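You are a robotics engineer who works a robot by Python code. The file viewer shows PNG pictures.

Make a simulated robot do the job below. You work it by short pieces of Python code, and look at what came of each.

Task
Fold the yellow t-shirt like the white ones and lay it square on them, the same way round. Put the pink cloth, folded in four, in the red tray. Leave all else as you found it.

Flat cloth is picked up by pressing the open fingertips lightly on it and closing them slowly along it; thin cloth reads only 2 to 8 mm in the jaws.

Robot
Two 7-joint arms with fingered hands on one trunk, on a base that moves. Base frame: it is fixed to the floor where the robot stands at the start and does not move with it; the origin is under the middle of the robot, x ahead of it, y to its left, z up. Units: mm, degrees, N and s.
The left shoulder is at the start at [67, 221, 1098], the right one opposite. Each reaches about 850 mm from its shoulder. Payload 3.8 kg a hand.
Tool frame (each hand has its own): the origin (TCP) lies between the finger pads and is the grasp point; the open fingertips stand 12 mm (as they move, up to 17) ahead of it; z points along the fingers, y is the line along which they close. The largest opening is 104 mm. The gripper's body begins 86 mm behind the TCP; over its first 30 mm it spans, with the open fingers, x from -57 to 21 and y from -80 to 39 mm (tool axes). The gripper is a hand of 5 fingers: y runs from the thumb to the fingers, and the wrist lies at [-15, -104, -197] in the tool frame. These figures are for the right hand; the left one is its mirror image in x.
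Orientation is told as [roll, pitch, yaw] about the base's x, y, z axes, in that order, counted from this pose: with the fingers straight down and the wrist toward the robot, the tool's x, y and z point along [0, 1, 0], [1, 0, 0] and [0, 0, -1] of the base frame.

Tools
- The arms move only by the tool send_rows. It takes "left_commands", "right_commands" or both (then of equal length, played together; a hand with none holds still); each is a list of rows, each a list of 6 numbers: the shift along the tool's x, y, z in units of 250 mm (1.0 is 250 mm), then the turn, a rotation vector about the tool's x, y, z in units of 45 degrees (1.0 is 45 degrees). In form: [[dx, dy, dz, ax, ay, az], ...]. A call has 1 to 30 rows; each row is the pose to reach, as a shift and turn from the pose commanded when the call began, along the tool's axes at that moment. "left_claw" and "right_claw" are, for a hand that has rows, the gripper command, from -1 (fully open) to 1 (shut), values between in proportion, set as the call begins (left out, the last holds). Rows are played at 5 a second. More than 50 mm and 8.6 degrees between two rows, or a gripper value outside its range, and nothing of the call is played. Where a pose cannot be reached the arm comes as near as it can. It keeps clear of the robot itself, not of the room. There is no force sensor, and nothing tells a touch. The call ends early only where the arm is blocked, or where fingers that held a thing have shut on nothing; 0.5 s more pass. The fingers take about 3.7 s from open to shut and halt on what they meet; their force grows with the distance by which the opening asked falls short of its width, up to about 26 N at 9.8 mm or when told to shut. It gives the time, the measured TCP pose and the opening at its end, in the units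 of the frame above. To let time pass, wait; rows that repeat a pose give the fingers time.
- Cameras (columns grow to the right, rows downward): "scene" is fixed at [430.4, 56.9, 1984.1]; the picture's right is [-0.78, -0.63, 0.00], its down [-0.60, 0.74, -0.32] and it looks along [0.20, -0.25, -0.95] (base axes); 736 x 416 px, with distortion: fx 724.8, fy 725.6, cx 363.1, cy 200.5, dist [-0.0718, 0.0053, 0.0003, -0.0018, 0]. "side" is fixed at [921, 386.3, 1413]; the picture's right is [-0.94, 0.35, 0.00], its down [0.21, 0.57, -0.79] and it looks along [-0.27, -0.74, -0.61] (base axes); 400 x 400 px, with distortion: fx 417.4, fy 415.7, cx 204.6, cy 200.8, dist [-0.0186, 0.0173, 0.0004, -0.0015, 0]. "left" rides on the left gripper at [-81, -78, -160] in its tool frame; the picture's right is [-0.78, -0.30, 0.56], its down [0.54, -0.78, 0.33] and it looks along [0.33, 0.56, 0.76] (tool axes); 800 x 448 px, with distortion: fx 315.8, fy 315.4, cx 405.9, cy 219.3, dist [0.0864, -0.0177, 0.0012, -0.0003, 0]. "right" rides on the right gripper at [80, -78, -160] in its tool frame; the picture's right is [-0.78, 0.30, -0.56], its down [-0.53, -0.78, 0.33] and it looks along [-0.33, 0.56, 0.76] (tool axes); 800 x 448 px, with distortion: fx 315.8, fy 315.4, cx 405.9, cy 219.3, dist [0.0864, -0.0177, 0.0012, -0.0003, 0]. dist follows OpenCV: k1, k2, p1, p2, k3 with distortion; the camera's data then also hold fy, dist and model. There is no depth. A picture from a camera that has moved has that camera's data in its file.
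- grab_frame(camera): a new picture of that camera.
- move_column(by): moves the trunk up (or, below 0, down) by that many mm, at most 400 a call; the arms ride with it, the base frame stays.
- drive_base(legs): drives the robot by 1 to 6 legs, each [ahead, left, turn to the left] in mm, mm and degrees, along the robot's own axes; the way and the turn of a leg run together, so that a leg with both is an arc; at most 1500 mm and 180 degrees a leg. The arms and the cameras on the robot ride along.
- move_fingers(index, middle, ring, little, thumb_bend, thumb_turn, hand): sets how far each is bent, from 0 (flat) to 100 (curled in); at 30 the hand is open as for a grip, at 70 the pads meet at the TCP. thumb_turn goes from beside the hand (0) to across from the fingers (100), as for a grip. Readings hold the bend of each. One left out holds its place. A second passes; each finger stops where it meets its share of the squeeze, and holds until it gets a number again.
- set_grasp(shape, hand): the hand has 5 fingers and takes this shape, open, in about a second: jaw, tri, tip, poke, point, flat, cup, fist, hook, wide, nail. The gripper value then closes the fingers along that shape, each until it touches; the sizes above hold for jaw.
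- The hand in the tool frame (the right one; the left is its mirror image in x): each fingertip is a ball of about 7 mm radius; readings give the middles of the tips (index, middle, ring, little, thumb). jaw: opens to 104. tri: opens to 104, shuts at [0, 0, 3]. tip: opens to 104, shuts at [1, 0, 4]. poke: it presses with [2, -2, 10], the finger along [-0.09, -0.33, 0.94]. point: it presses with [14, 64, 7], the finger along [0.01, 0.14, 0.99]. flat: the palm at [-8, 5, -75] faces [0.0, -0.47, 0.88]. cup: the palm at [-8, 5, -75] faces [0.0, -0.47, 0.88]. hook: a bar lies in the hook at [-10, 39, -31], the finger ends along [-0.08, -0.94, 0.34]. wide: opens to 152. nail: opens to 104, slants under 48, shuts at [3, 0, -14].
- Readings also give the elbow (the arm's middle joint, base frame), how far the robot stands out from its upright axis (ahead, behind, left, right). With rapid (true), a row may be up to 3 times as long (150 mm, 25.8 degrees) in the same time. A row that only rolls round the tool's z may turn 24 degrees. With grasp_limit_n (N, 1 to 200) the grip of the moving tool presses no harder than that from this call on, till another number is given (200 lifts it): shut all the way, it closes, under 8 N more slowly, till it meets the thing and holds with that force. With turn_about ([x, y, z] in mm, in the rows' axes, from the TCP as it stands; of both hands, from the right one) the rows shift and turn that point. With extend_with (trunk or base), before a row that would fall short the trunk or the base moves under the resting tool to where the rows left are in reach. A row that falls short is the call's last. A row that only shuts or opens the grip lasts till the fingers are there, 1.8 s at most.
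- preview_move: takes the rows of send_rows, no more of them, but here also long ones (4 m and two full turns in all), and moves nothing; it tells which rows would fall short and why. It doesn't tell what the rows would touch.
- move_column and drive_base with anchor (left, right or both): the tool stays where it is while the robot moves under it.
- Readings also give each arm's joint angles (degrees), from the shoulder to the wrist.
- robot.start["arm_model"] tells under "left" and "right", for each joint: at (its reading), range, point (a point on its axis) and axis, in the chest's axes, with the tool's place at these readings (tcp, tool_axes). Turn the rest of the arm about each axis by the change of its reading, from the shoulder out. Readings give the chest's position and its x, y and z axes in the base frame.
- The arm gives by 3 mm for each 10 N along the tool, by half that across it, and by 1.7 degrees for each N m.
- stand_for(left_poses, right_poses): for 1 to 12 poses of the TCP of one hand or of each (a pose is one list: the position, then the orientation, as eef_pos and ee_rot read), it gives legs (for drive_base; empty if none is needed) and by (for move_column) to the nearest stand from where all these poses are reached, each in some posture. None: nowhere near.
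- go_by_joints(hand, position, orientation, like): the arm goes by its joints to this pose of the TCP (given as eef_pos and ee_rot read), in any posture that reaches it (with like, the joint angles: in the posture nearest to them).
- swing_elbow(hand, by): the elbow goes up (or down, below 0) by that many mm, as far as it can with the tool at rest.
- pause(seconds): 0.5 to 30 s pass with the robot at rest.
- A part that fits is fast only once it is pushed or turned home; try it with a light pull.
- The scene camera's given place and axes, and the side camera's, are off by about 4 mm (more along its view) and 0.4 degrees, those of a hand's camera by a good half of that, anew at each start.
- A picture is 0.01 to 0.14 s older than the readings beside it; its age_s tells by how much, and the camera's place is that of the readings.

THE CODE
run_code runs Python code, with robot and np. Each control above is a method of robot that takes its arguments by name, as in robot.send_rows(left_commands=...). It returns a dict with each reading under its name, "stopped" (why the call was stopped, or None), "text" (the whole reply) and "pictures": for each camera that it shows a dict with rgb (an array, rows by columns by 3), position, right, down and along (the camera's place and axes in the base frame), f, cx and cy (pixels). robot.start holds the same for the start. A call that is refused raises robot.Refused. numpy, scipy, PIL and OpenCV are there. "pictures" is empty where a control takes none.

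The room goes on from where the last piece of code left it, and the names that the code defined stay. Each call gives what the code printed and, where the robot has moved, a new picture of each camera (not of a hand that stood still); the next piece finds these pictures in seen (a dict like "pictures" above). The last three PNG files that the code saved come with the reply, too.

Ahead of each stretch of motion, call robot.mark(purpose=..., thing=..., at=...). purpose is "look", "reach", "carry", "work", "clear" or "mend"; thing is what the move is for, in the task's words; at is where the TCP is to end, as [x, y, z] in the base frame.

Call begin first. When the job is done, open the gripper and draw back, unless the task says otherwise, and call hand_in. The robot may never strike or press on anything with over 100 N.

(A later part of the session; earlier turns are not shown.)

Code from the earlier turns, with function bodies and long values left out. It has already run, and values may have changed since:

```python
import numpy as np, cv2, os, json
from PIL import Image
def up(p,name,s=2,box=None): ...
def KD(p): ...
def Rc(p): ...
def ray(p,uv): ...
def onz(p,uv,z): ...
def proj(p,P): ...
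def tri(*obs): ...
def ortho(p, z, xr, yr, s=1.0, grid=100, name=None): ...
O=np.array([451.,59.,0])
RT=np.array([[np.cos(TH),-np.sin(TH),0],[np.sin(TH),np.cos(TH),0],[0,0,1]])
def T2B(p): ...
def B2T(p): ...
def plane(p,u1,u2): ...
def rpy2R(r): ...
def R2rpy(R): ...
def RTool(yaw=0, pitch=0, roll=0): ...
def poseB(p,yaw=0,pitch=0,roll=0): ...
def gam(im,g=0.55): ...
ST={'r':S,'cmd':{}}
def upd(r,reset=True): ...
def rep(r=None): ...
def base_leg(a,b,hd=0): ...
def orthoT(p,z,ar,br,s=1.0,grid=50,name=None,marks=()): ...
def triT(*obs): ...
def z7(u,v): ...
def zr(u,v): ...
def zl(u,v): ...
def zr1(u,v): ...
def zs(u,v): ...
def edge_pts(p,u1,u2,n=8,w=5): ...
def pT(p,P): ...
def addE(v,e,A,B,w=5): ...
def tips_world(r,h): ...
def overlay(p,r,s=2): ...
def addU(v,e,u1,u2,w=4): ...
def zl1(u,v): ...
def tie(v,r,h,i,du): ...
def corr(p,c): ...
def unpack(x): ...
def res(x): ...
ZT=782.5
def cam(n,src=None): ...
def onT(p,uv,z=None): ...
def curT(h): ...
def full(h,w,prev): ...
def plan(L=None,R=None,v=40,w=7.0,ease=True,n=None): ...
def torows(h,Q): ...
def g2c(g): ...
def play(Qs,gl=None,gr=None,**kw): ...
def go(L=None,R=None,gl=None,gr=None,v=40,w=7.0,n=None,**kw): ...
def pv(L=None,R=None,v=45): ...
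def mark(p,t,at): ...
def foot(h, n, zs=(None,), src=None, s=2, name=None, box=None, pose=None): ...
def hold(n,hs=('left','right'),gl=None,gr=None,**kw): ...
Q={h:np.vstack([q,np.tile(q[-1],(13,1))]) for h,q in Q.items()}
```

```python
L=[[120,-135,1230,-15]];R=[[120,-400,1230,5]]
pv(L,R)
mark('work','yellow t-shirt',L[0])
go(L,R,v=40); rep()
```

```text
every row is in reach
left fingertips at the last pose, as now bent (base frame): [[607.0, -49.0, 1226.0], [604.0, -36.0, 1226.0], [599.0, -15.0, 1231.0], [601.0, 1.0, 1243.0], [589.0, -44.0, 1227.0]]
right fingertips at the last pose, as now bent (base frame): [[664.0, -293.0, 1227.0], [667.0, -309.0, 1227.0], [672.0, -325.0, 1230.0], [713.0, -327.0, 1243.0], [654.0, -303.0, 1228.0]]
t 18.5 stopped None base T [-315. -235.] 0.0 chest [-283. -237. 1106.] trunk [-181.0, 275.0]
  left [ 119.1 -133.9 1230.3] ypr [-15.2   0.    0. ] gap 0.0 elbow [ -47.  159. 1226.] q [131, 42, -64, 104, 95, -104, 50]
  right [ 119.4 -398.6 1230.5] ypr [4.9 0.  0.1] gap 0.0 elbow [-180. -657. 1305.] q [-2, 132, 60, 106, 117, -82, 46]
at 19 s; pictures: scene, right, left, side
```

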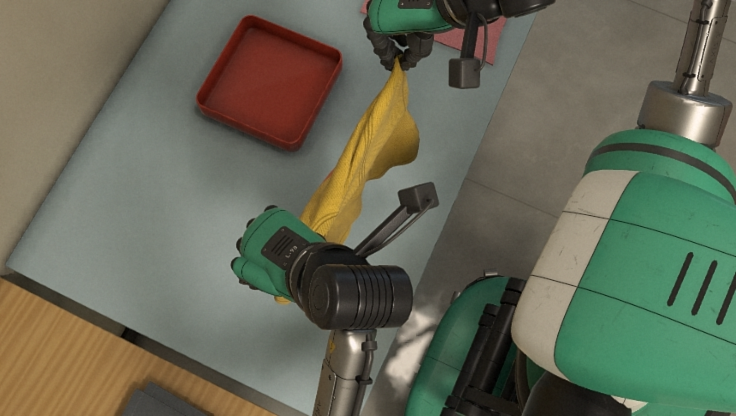

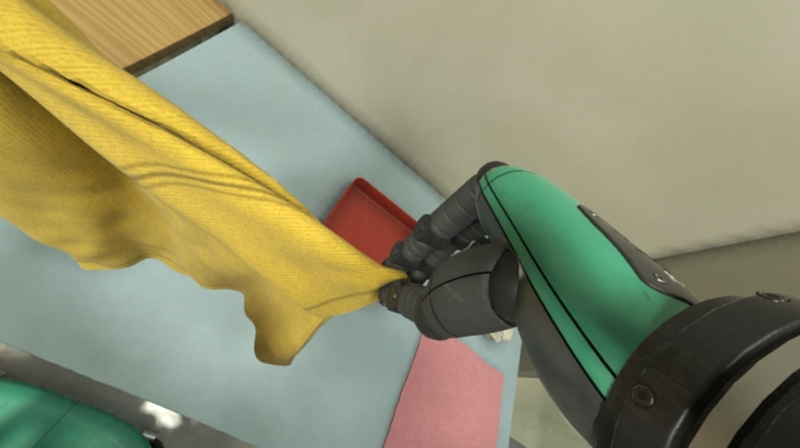

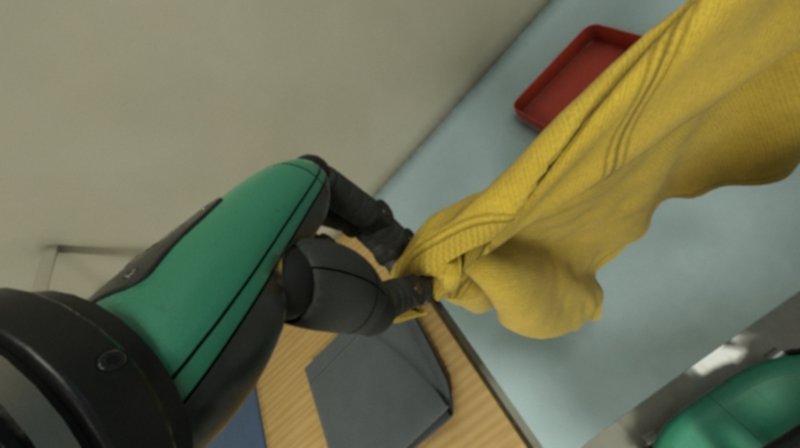

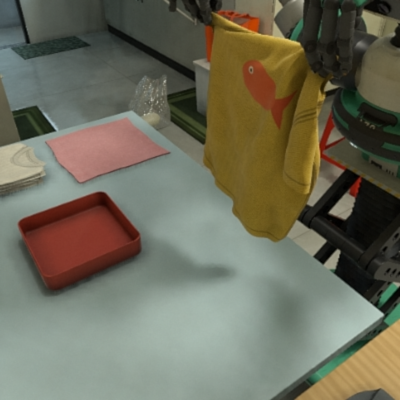

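```python
P4=dict(seen)
def orthoV(p,a,br,zr,s=2,name=None,grid=50):
    zs=np.arange(zr[1],zr[0],-1/s); ys=np.arange(br[1],br[0],-1/s)
    Z,Y=np.meshgrid(zs,ys,indexing='ij'); P=np.stack([np.full(Z.size,a),Y.ravel(),Z.ravel()],1)@RT.T+O
    uv=proj(p,P).astype(np.float32)
    im=cv2.remap(np.ascontiguousarray(p['rgb']),uv[:,0].reshape(Z.shape),uv[:,1].reshape(Z.shape),cv2.INTER_CUBIC); ov=im.copy()
    for z in range(int(np.ceil(zr[0]/grid))*grid,int(zr[1])+1,grid): cv2.line(ov,(0,int((zr[1]-z)*s)),(im.shape[1],int((zr[1]-z)*s)),(255,255,255),1)
    for y in range(int(np.ceil(br[0]/grid))*grid,int(br[1])+1,grid): cv2.line(ov,(int((br[1]-y)*s),0),(int((br[1]-y)*s),im.shape[0]),(255,255,255),1)
    im=cv2.addWeighted(im,.8,ov,.2,0)
    for z in range(int(np.ceil(zr[0]/grid))*grid,int(zr[1])+1,grid): cv2.putText(im,str(z),(2,int((zr[1]-z)*s)-2),0,.45,(0,0,255),1)
    for y in range(int(np.ceil(br[0]/grid))*grid,int(br[1])+1,grid): cv2.putText(im,str(y),(int((br[1]-y)*s)+2,12),0,.45,(0,0,255),1)
    Image.fromarray(im).save(name)
orthoV(cam('side'),120,(-500,0),(770,1280),2,'a.png')
up(seen['side'],'b.png',5,(180,0,360,250))
up(gam(seen['left']['rgb'],0.8),'c.png',3,(370,100,800,448))
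print('link pivot',triT((cam('side'),(306,213)),(cam('scene'),(492,308))),triT((cam('side'),(378,266)),(cam('scene'),(452,412))))
```

```text
link pivot (array([-126., -298.,  754.]), [12.8, 12.8]) (array([-138., -102.,  736.]), [0.2, 0.2])
at 19 s; pictures: a.png, b.png, c.png
```

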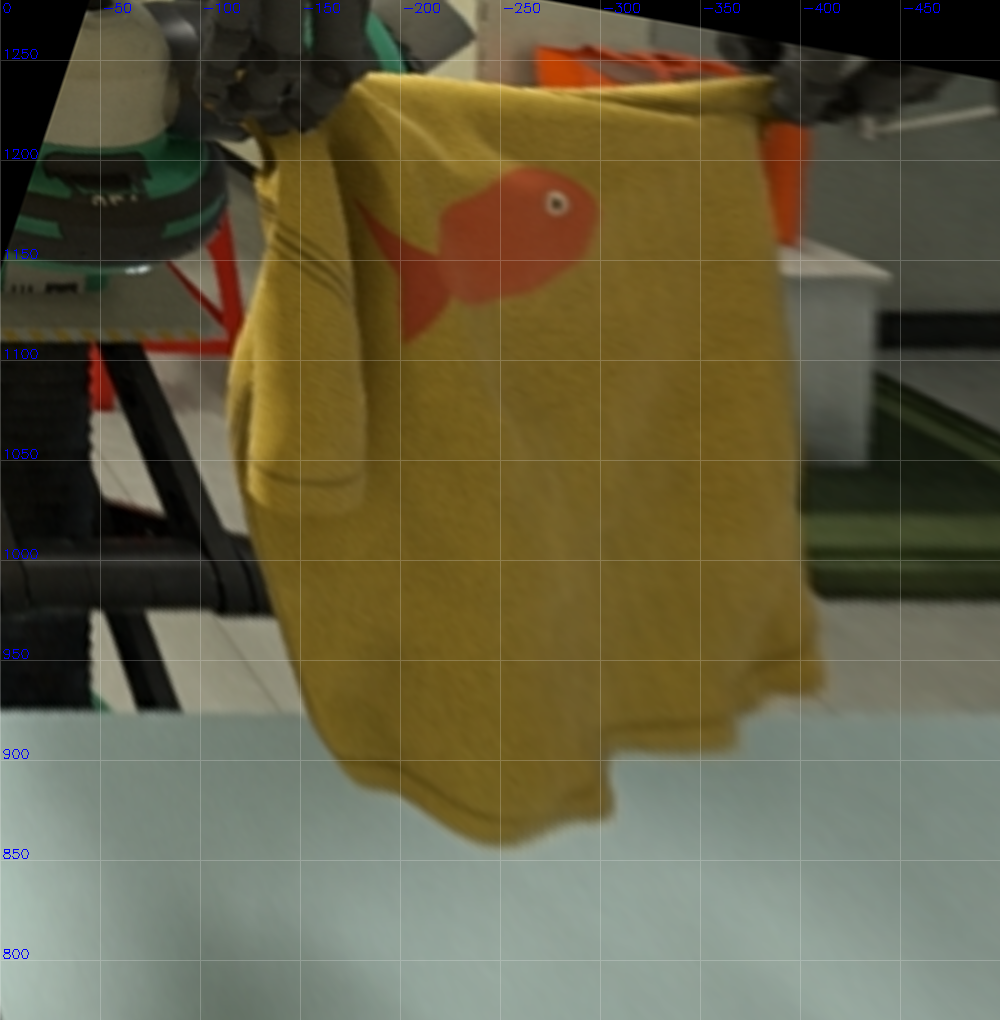

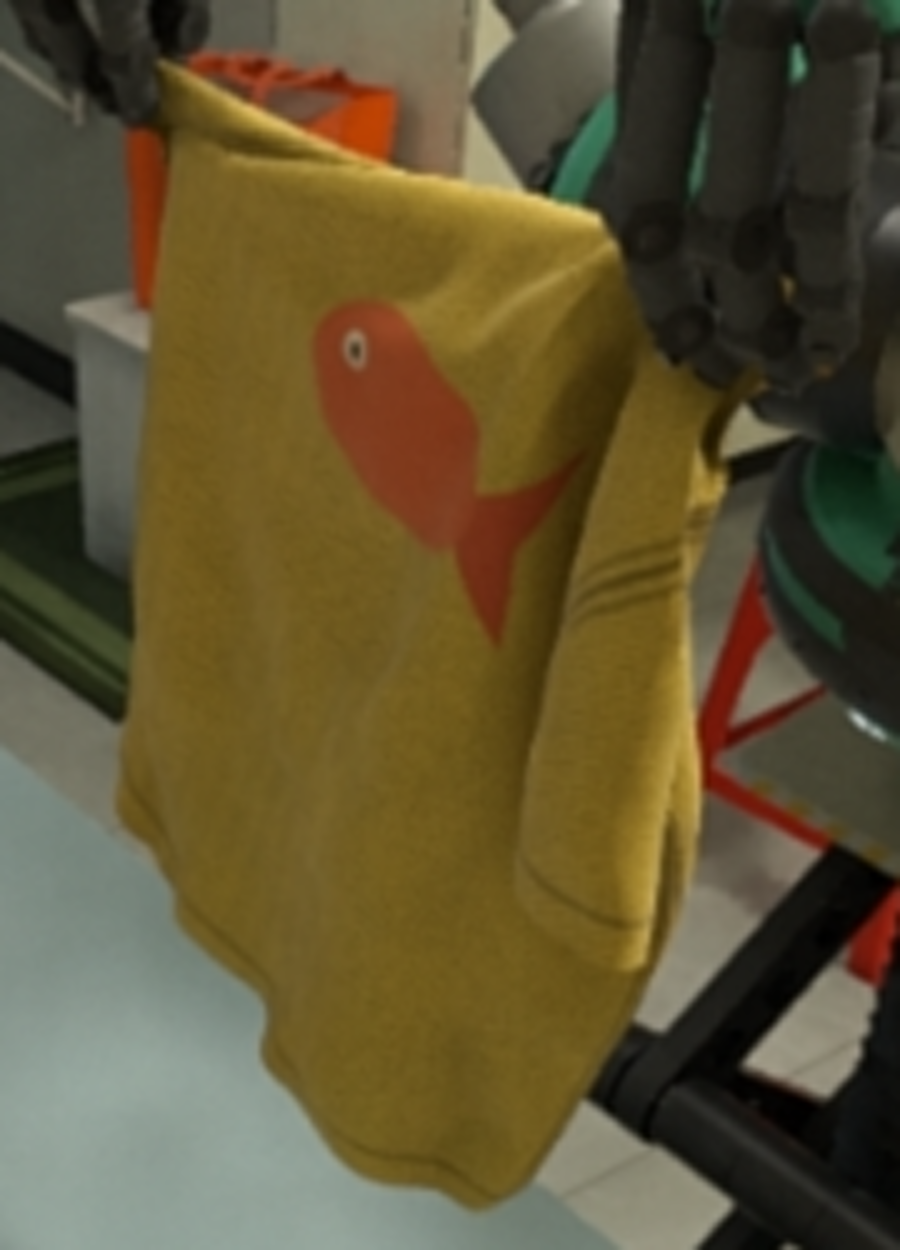

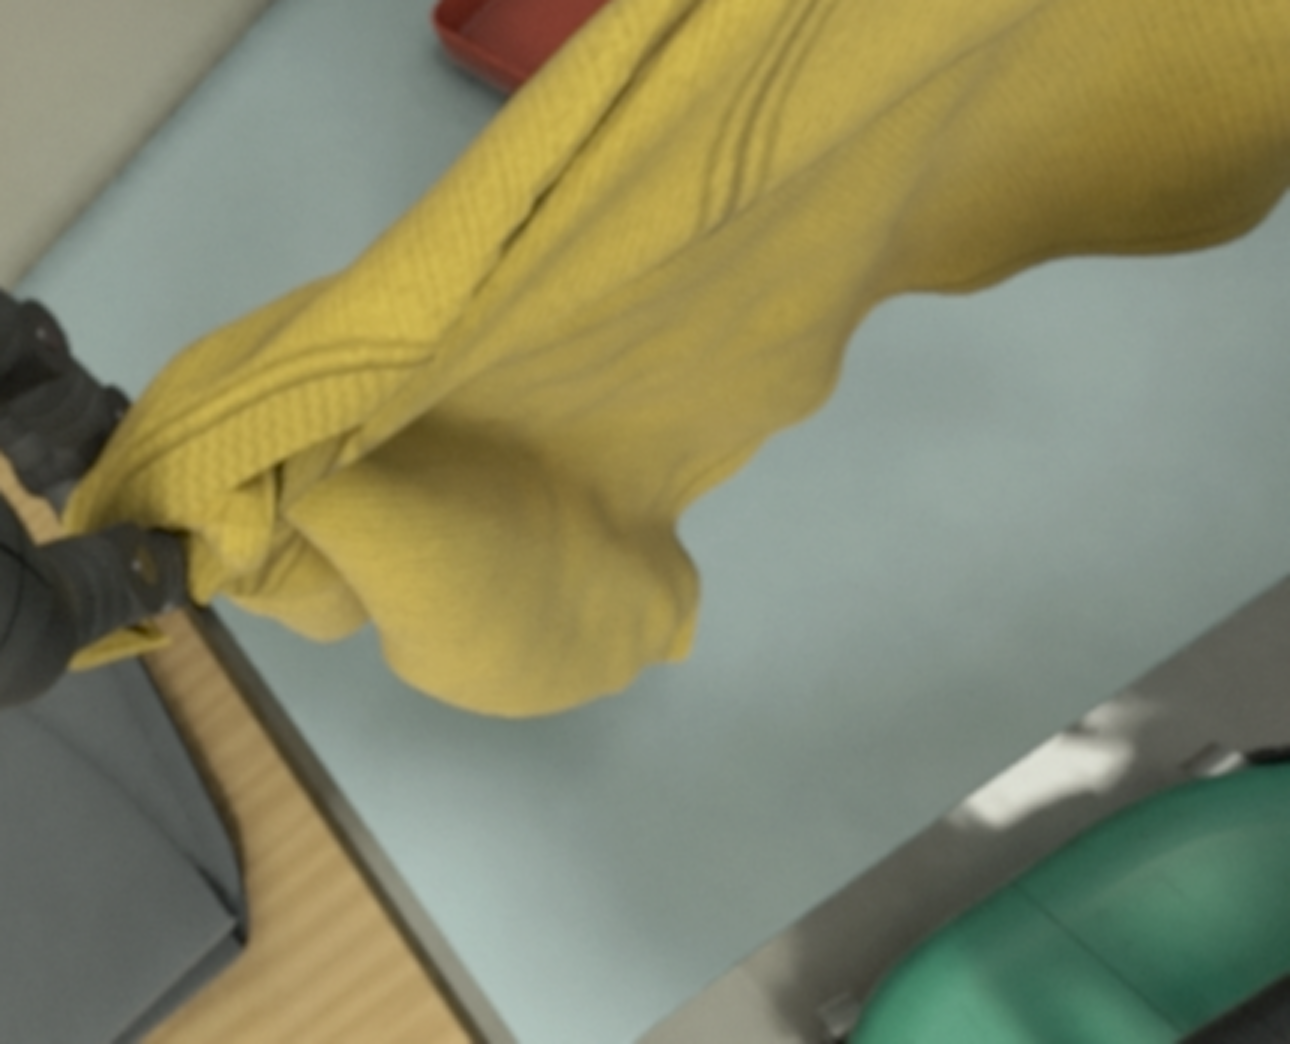

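```python
L=[[20,-110,1215,5],[-20,-90,1130,15],[-20,-85,1060,20]];R=[[20,-372,1215,5],[-20,-352,1130,5],[-20,-347,1060,5]]
pv(L,R)
```

```text
left hand would fall short: row 7, 8 (row 7: joint 4 at its end (1 is at the shoulder); short by 22.0 mm and 1.0 degrees; the last pose is in reach with the trunk moved by -100.0 mm; with extend_with the robot looks for a place from which the rows are in reach)
right hand would fall short: row 7, 8 (row 7: the arm would meet the robot's body; short by 36.0 mm and 0.0 degrees; no clear posture reaches the last pose from here; it does with the base -71.0 mm ahead and 71.0 to the left; it does with the tool turned by [-5.0, 14.0, 0.0] degrees about the base axes; with extend_with the robot looks for a place from which the rows are in reach)
left fingertips at the last pose, as now bent (base frame): [[462.0, -29.0, 1056.0], [452.0, -20.0, 1056.0], [436.0, -6.0, 1060.0], [428.0, 8.0, 1072.0], [444.0, -35.0, 1057.0]]
right fingertips at the last pose, as now bent (base frame): [[516.0, -275.0, 1057.0], [518.0, -292.0, 1057.0], [524.0, -308.0, 1060.0], [564.0, -309.0, 1073.0], [505.0, -285.0, 1058.0]]
at 20 s; pictures: scene, side
```

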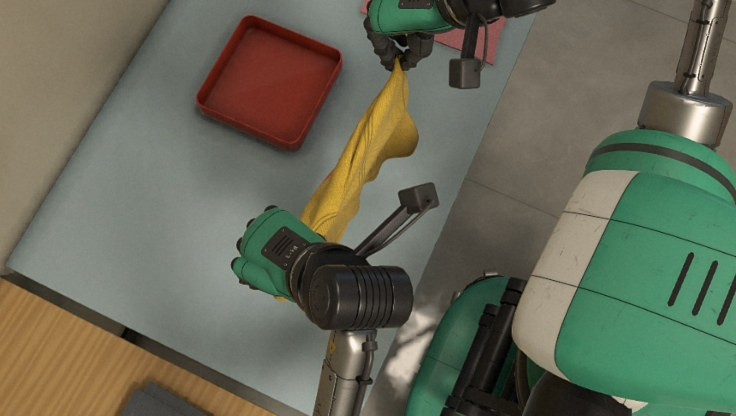

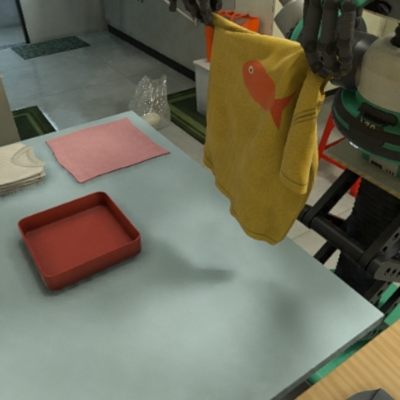

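```python
L=[[20,-110,1215,0,8],[-15,-90,1150,15,15],[-10,-85,1100,20,15],[110,-85,1030,20,5],[250,-85,950,20,0],[350,-85,870,20,0]]
R=[[20,-372,1215,5,8],[-15,-352,1150,5,15],[-10,-347,1100,5,15],[110,-347,1030,5,5],[250,-347,950,5,0],[350,-347,880,5,0]]
pv(L,R)
```

```text
every row is in reach
left fingertips at the last pose, as now bent (base frame): [[821.0, 60.0, 866.0], [811.0, 69.0, 866.0], [795.0, 84.0, 871.0], [787.0, 98.0, 883.0], [803.0, 54.0, 867.0]]
right fingertips at the last pose, as now bent (base frame): [[875.0, -186.0, 877.0], [877.0, -202.0, 877.0], [883.0, -218.0, 880.0], [923.0, -220.0, 893.0], [864.0, -196.0, 878.0]]
at 20 s; pictures: scene, side
```

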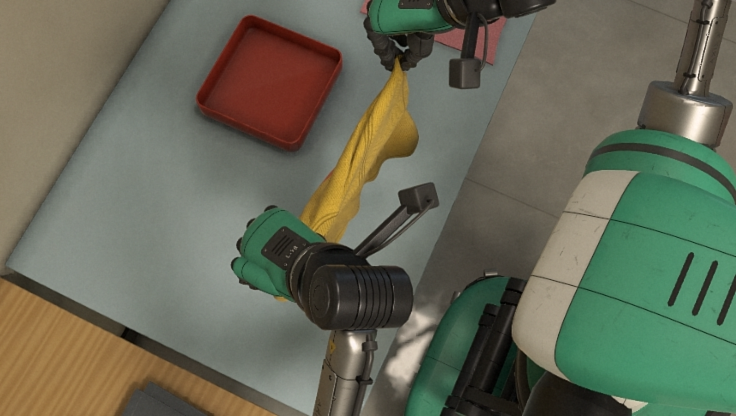

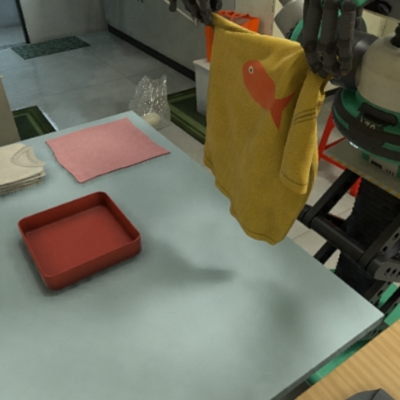

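```python
mark('work','yellow t-shirt',[110,-85,1030])
go(L[:4],R[:4],v=30); rep()
```

```text
t 23.7 stopped None base T [-315. -235.] 0.0 chest [-284. -237. 1106.] trunk [-181.0, 275.0]
  left [ 109.9  -84.1 1029.9] ypr [19.9  5.1 -0.3] gap 0.0 elbow [ -82.  210. 1189.] q [131, 56, -92, 131, 85, -98, 92]
  right [ 109.2 -346.  1030.8] ypr [ 5.3  4.9 -0.1] gap 0.0 elbow [-143. -646. 1300.] q [-10, 136, 48, 130, 102, -61, 69]
at 24 s; pictures: scene, right, left, side
```

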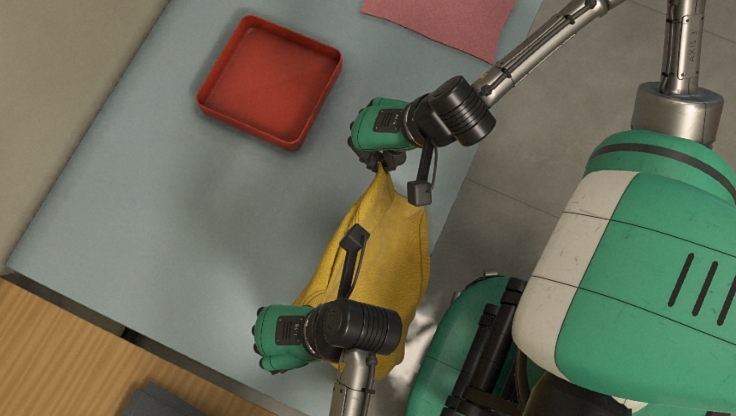

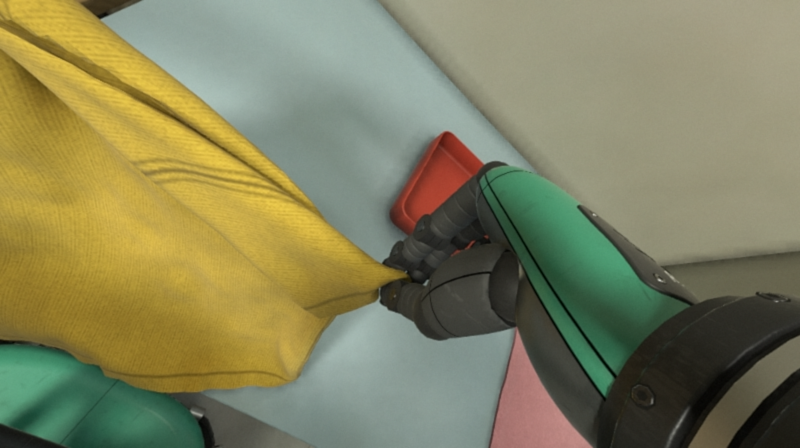

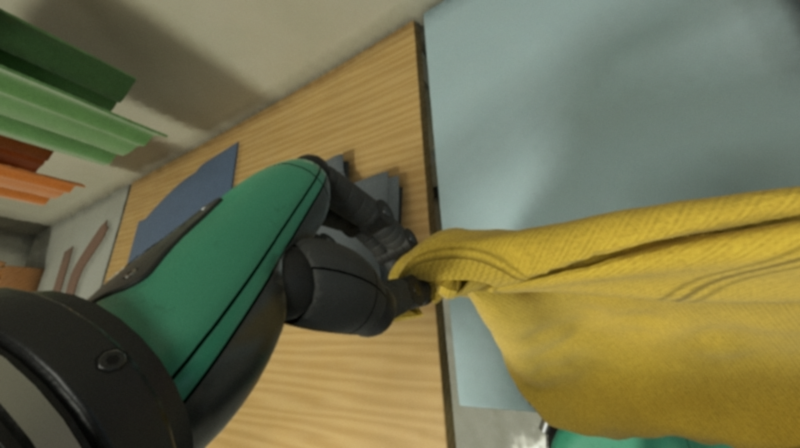

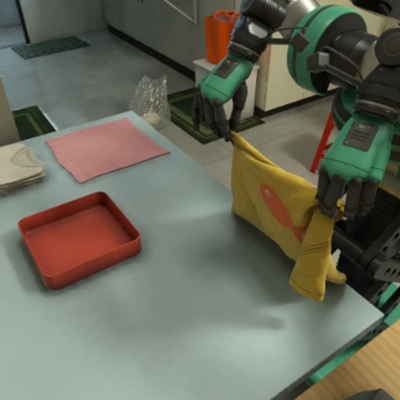

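```python
L=[[215,-35,1005,20,0],[290,-8,985,20,0],[345,-45,910,15,0],[400,-85,835,10,0]]
R=[[205,-297,1000,5,0],[265,-270,975,5,0],[295,-302,915,5,0],[318,-335,855,5,0]]
mark('work','yellow t-shirt',L[-1])
go(L,R,v=28); rep()
```

```text
OFF left [-109.2   77.1  149.2]
OFF right [-63.6  61.8 126. ]
STOP None
 [763.9, -144.5, 981.0]
right_ee_rot: [-0.1, 0.0, 19.0]
right_finger_gap: 0.0
right_shape: jaw
right_bend: [70.0, 71.0, 72.0, 48.0, 70.0, 100.0]
right_fingertips: [[5.5, 3.4, 3.7], [-9.9, 0.3, 4.1], [-26.8, 0.6, 0.5], [-42.3, 38.5, -12.3], [0.2, -9.1, 2.6]]
right_joint angles: [-66.6, 146.8, 89.4, 102.5, 67.3, -78.0, 67.1]
right_elbow: [603.9, -514.0, 1152.0]
right hand out of reach, approached as far as the arm can: row 8 (row 8: joint 1, 2 at its end (1 is at the shoulder); short by 13.0 mm and 0.0 degrees)
left joints allow a turn about the tool's z of: [140.0, -110.0]
right joints allow a turn about the tool's z of: [0.0, -80.0]
trunk travel left (down, up): [-181.0, 275.0]
robot x, y, heading: [202.7, -244.9, 14.0]
stands out: [640.0, 380.0, 500.0, 420.0]
chest position: [233.0, -239.7, 1105.8]
chest axes: [[0.9513, 0.2367, -0.1973], [-0.2414, 0.9704, 0.0], [0.1915, 0.0477, 0.9803]]
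t 26.1 stopped None base T [-314. -235.] 0.0 chest [-284. -237. 1106.] trunk [-181.0, 275.0]
  left [290.8  -7.9 984.2] ypr [19.9  0.2 -0.2] gap 0.0 elbow [ -52.  195. 1164.] q [122, 52, -102, 101, 69, -78, 71]
  right [ 254.4 -273.2  981. ] ypr [ 5.   0.  -0.1] gap 0.0 elbow [  10. -593. 1152.] q [-67, 147, 89, 102, 67, -78, 67]
at 26 s; pictures: scene, right, left, side
```

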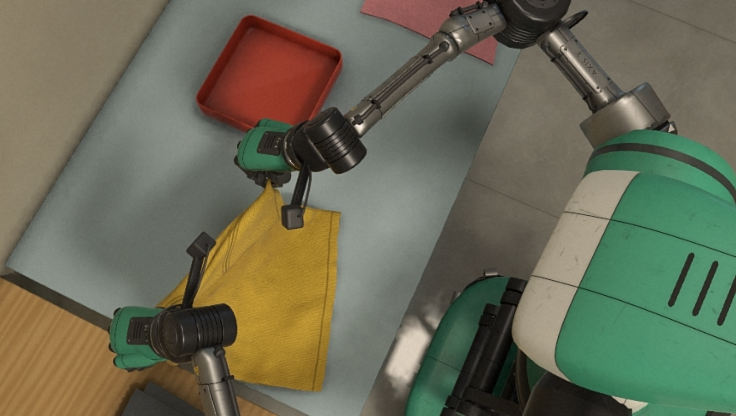

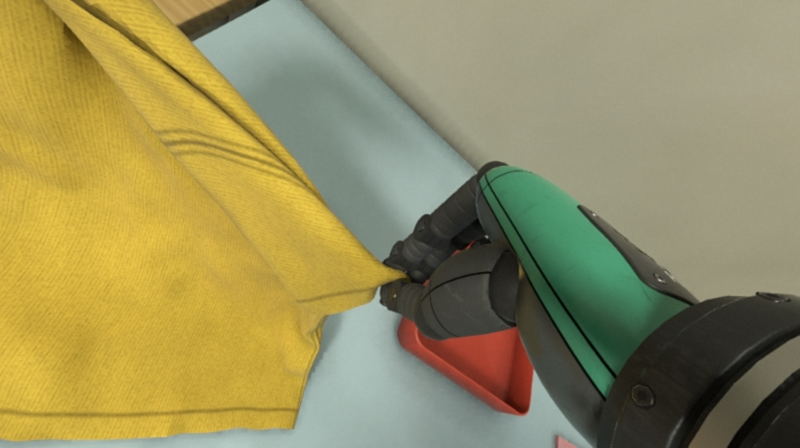

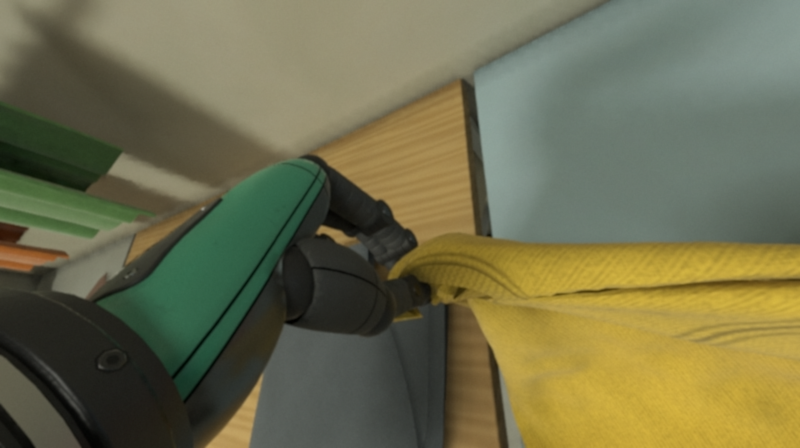

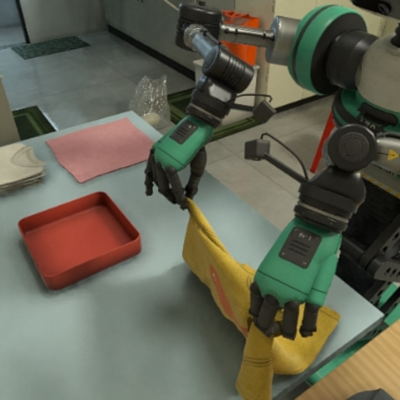

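```python
def okp(Qs,show=True):
    a={}
    for h,Q in Qs.items():
        if len(Q)>30: Q=Q[np.linspace(0,len(Q)-1,30).astype(int)]
        a[h+'_commands']=torows(h,Q)
    r=robot.preview_move(**a); t=r['text'] if isinstance(r,dict) else str(r)
    good=t.startswith('every row is in reach')
    if not good and show: print('\n'.join(l for l in t.split('\n') if 'fingertips' not in l))
    return good
def go(L=None,R=None,gl=None,gr=None,v=40,w=7.0,n=None,force=False,**kw):
    Qs=plan(L,R,v,w,n=n)
    if not force and not okp(Qs): print('NOT MOVED'); return False
    return play(Qs,gl,gr,**kw)
def pv(L=None,R=None,v=40): 
    g=okp(plan(L,R,v)); print('preview ok' if g else 'preview BAD'); return g
orthoT(cam('scene'),ZT,(-50,560),(-520,120),1.6,name='a.png')
for R in ([[275,-308,915,5,0],[300,-340,855,5,0]],[[275,-308,915,-10,0],[300,-340,855,-20,0]],[[275,-308,915,20,0],[300,-340,855,30,0]],[[262,-315,915,5,0],[275,-345,850,5,0]]):
    pv([[345,-45,910,15,0],[400,-85,835,10,0]],R)
```

```text
preview ok
right hand would fall short: row 4, 5, 6, 7 (row 4: joint 1, 2 at its end (1 is at the shoulder); short by 12.0 mm and 2.0 degrees; another posture of the arm reaches the last pose; with extend_with the robot looks for a place from which the rows are in reach)
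preview BAD
preview ok
preview ok
at 29 s; pictures: scene, side, a.png
```

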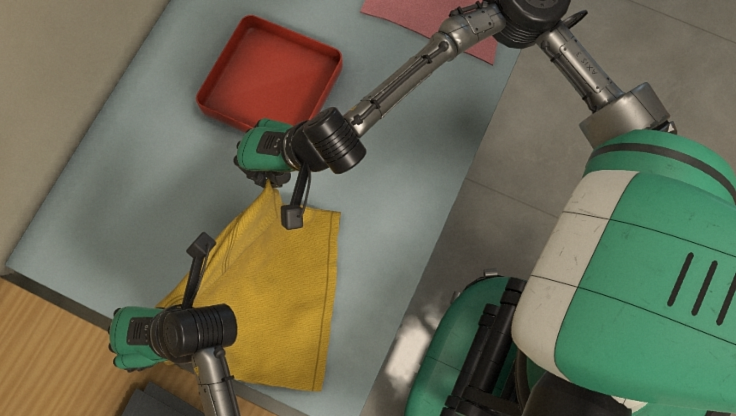

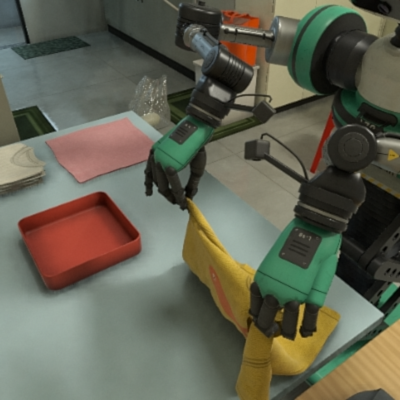

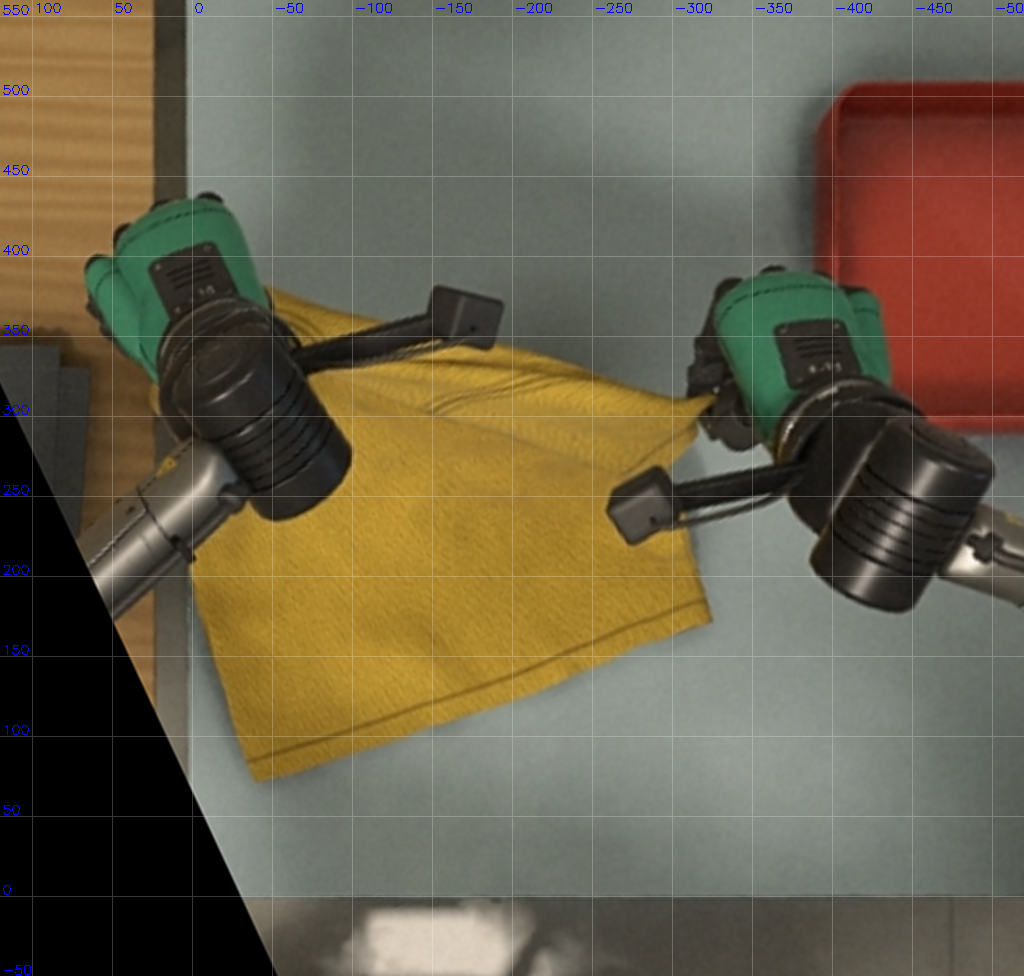

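```python
L=[[350,-62,925,15,0],[425,-125,830,5,0]];R=[[278,-312,920,15,0],[315,-340,850,20,0]]
mark('work','yellow t-shirt',L[-1])
go(L,R,v=28); rep()
```

```text
t 31.2 stopped None base T [-315. -235.] 0.0 chest [-284. -237. 1107.] trunk [-181.0, 275.0]
  left [ 425.7 -123.4  830.2] ypr [ 5.2 -0.2 -0.1] gap 0.0 elbow [  41.   48. 1088.] q [100, 18, -103, 55, 67, -53, 54]
  right [ 315.6 -339.2  849.7] ypr [20.  0.  0.] gap 0.0 elbow [ 1.000e+00 -6.090e+02  1.152e+03] q [-63, 144, 61, 92, 75, -41, 47]
at 31 s; pictures: scene, right, left, side
```

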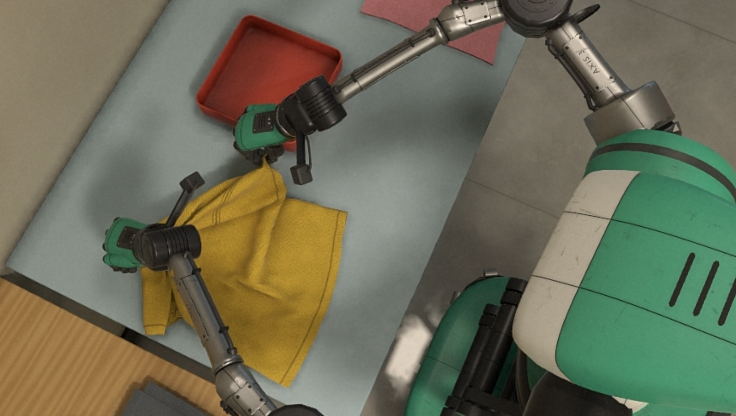

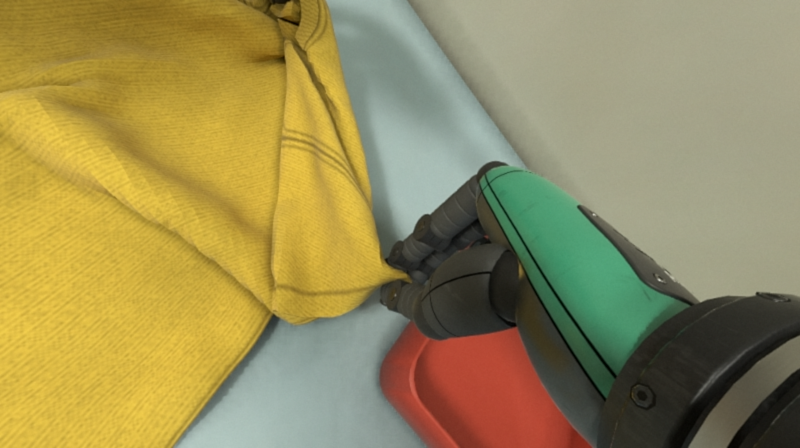

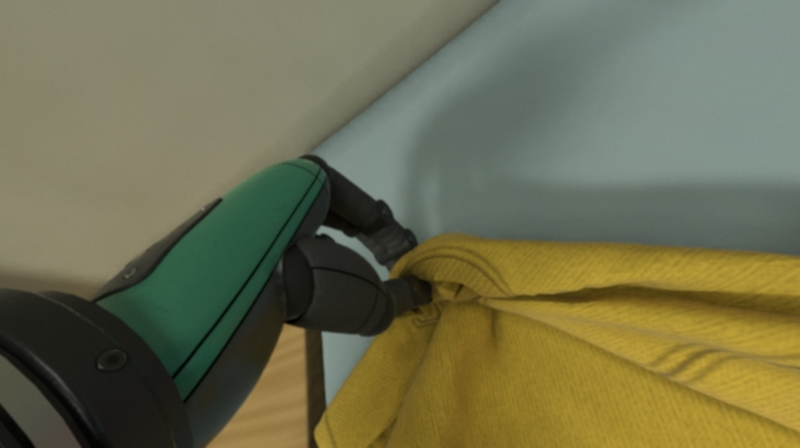

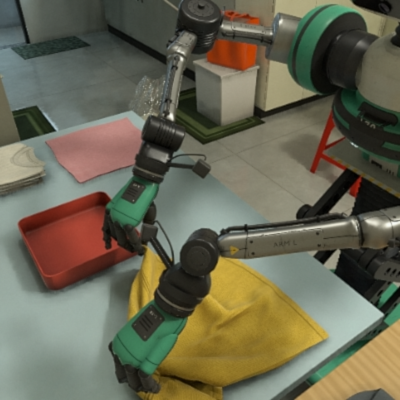

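```python
mark('clear','yellow t-shirt',[330,40,1000])
Q=plan([[425,-125,822]],[[315,-338,845]],n=2); Q={h:np.vstack([q,np.tile(q[-1],(5,1))]) for h,q in Q.items()}
play(Q,gl=45,gr=45)
go([[425,-122,880],[330,40,1000,-15]],[[312,-345,900],[200,-500,1020,10]],gl=45,gr=45,v=[25,45]); rep()
```

```text
t 35.5 stopped None base T [-315. -235.] 0.0 chest [-283. -237. 1104.] trunk [-181.0, 275.0]
  left [ 329.3   40.9 1000.4] ypr [-14.9  -0.3   0.1] gap 45.6 elbow [ -67.  213. 1142.] q [117, 57, -94, 86, 88, -63, 16]
  right [ 200.  -500.  1019.7] ypr [10.1 -0.2  0. ] gap 46.0 elbow [-158. -732. 1159.] q [-36, 106, 64, 118, 87, -67, 35]
at 35 s; pictures: scene, right, left, side
```

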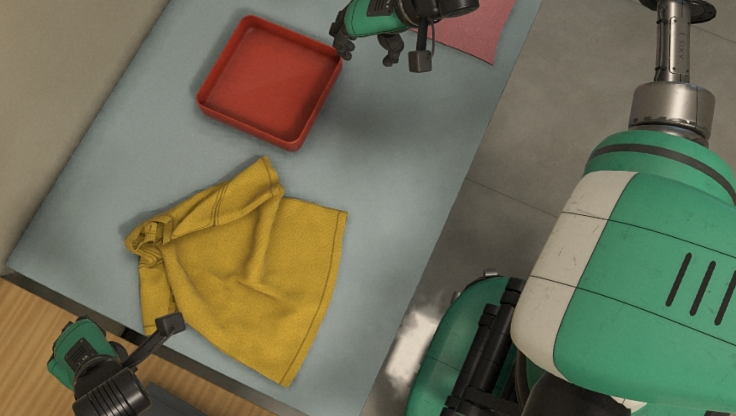

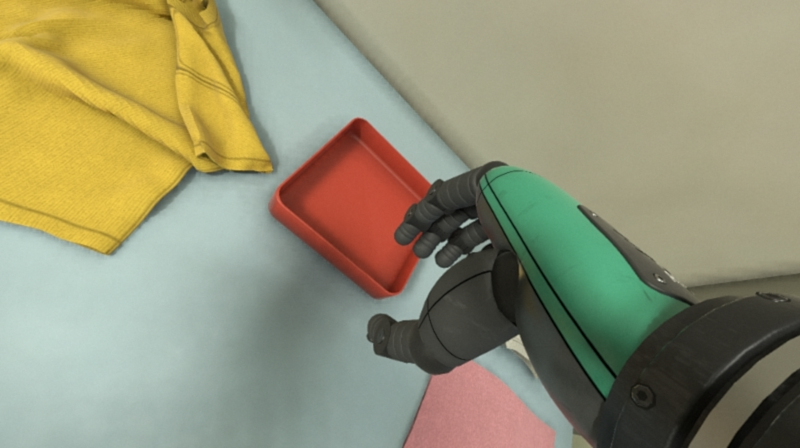

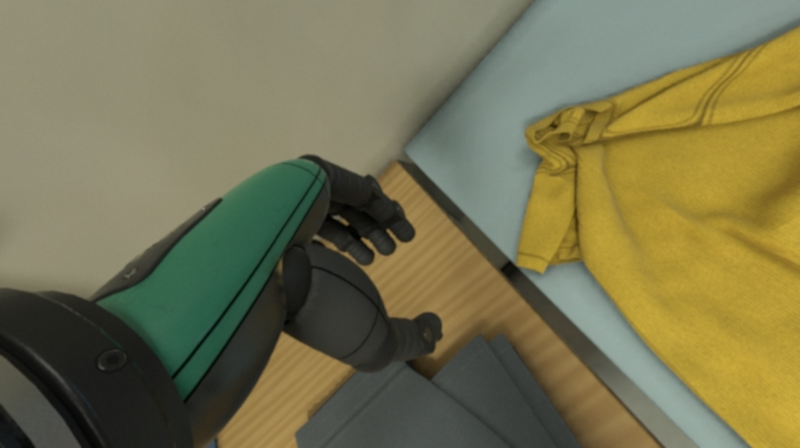

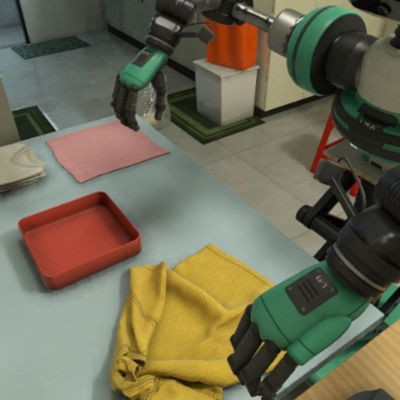

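```python
P5=dict(seen)
orthoT(cam('scene'),ZT+6,(40,520),(-420,40),2.4,name='a.png')
orthoT(cam('left'),ZT+10,(240,490),(-330,30),4,name='b.png')
orthoT(cam('right'),ZT+10,(200,480),(-400,-80),4,name='c.png')
```

```text
at 35 s; pictures: a.png, b.png, c.png
```

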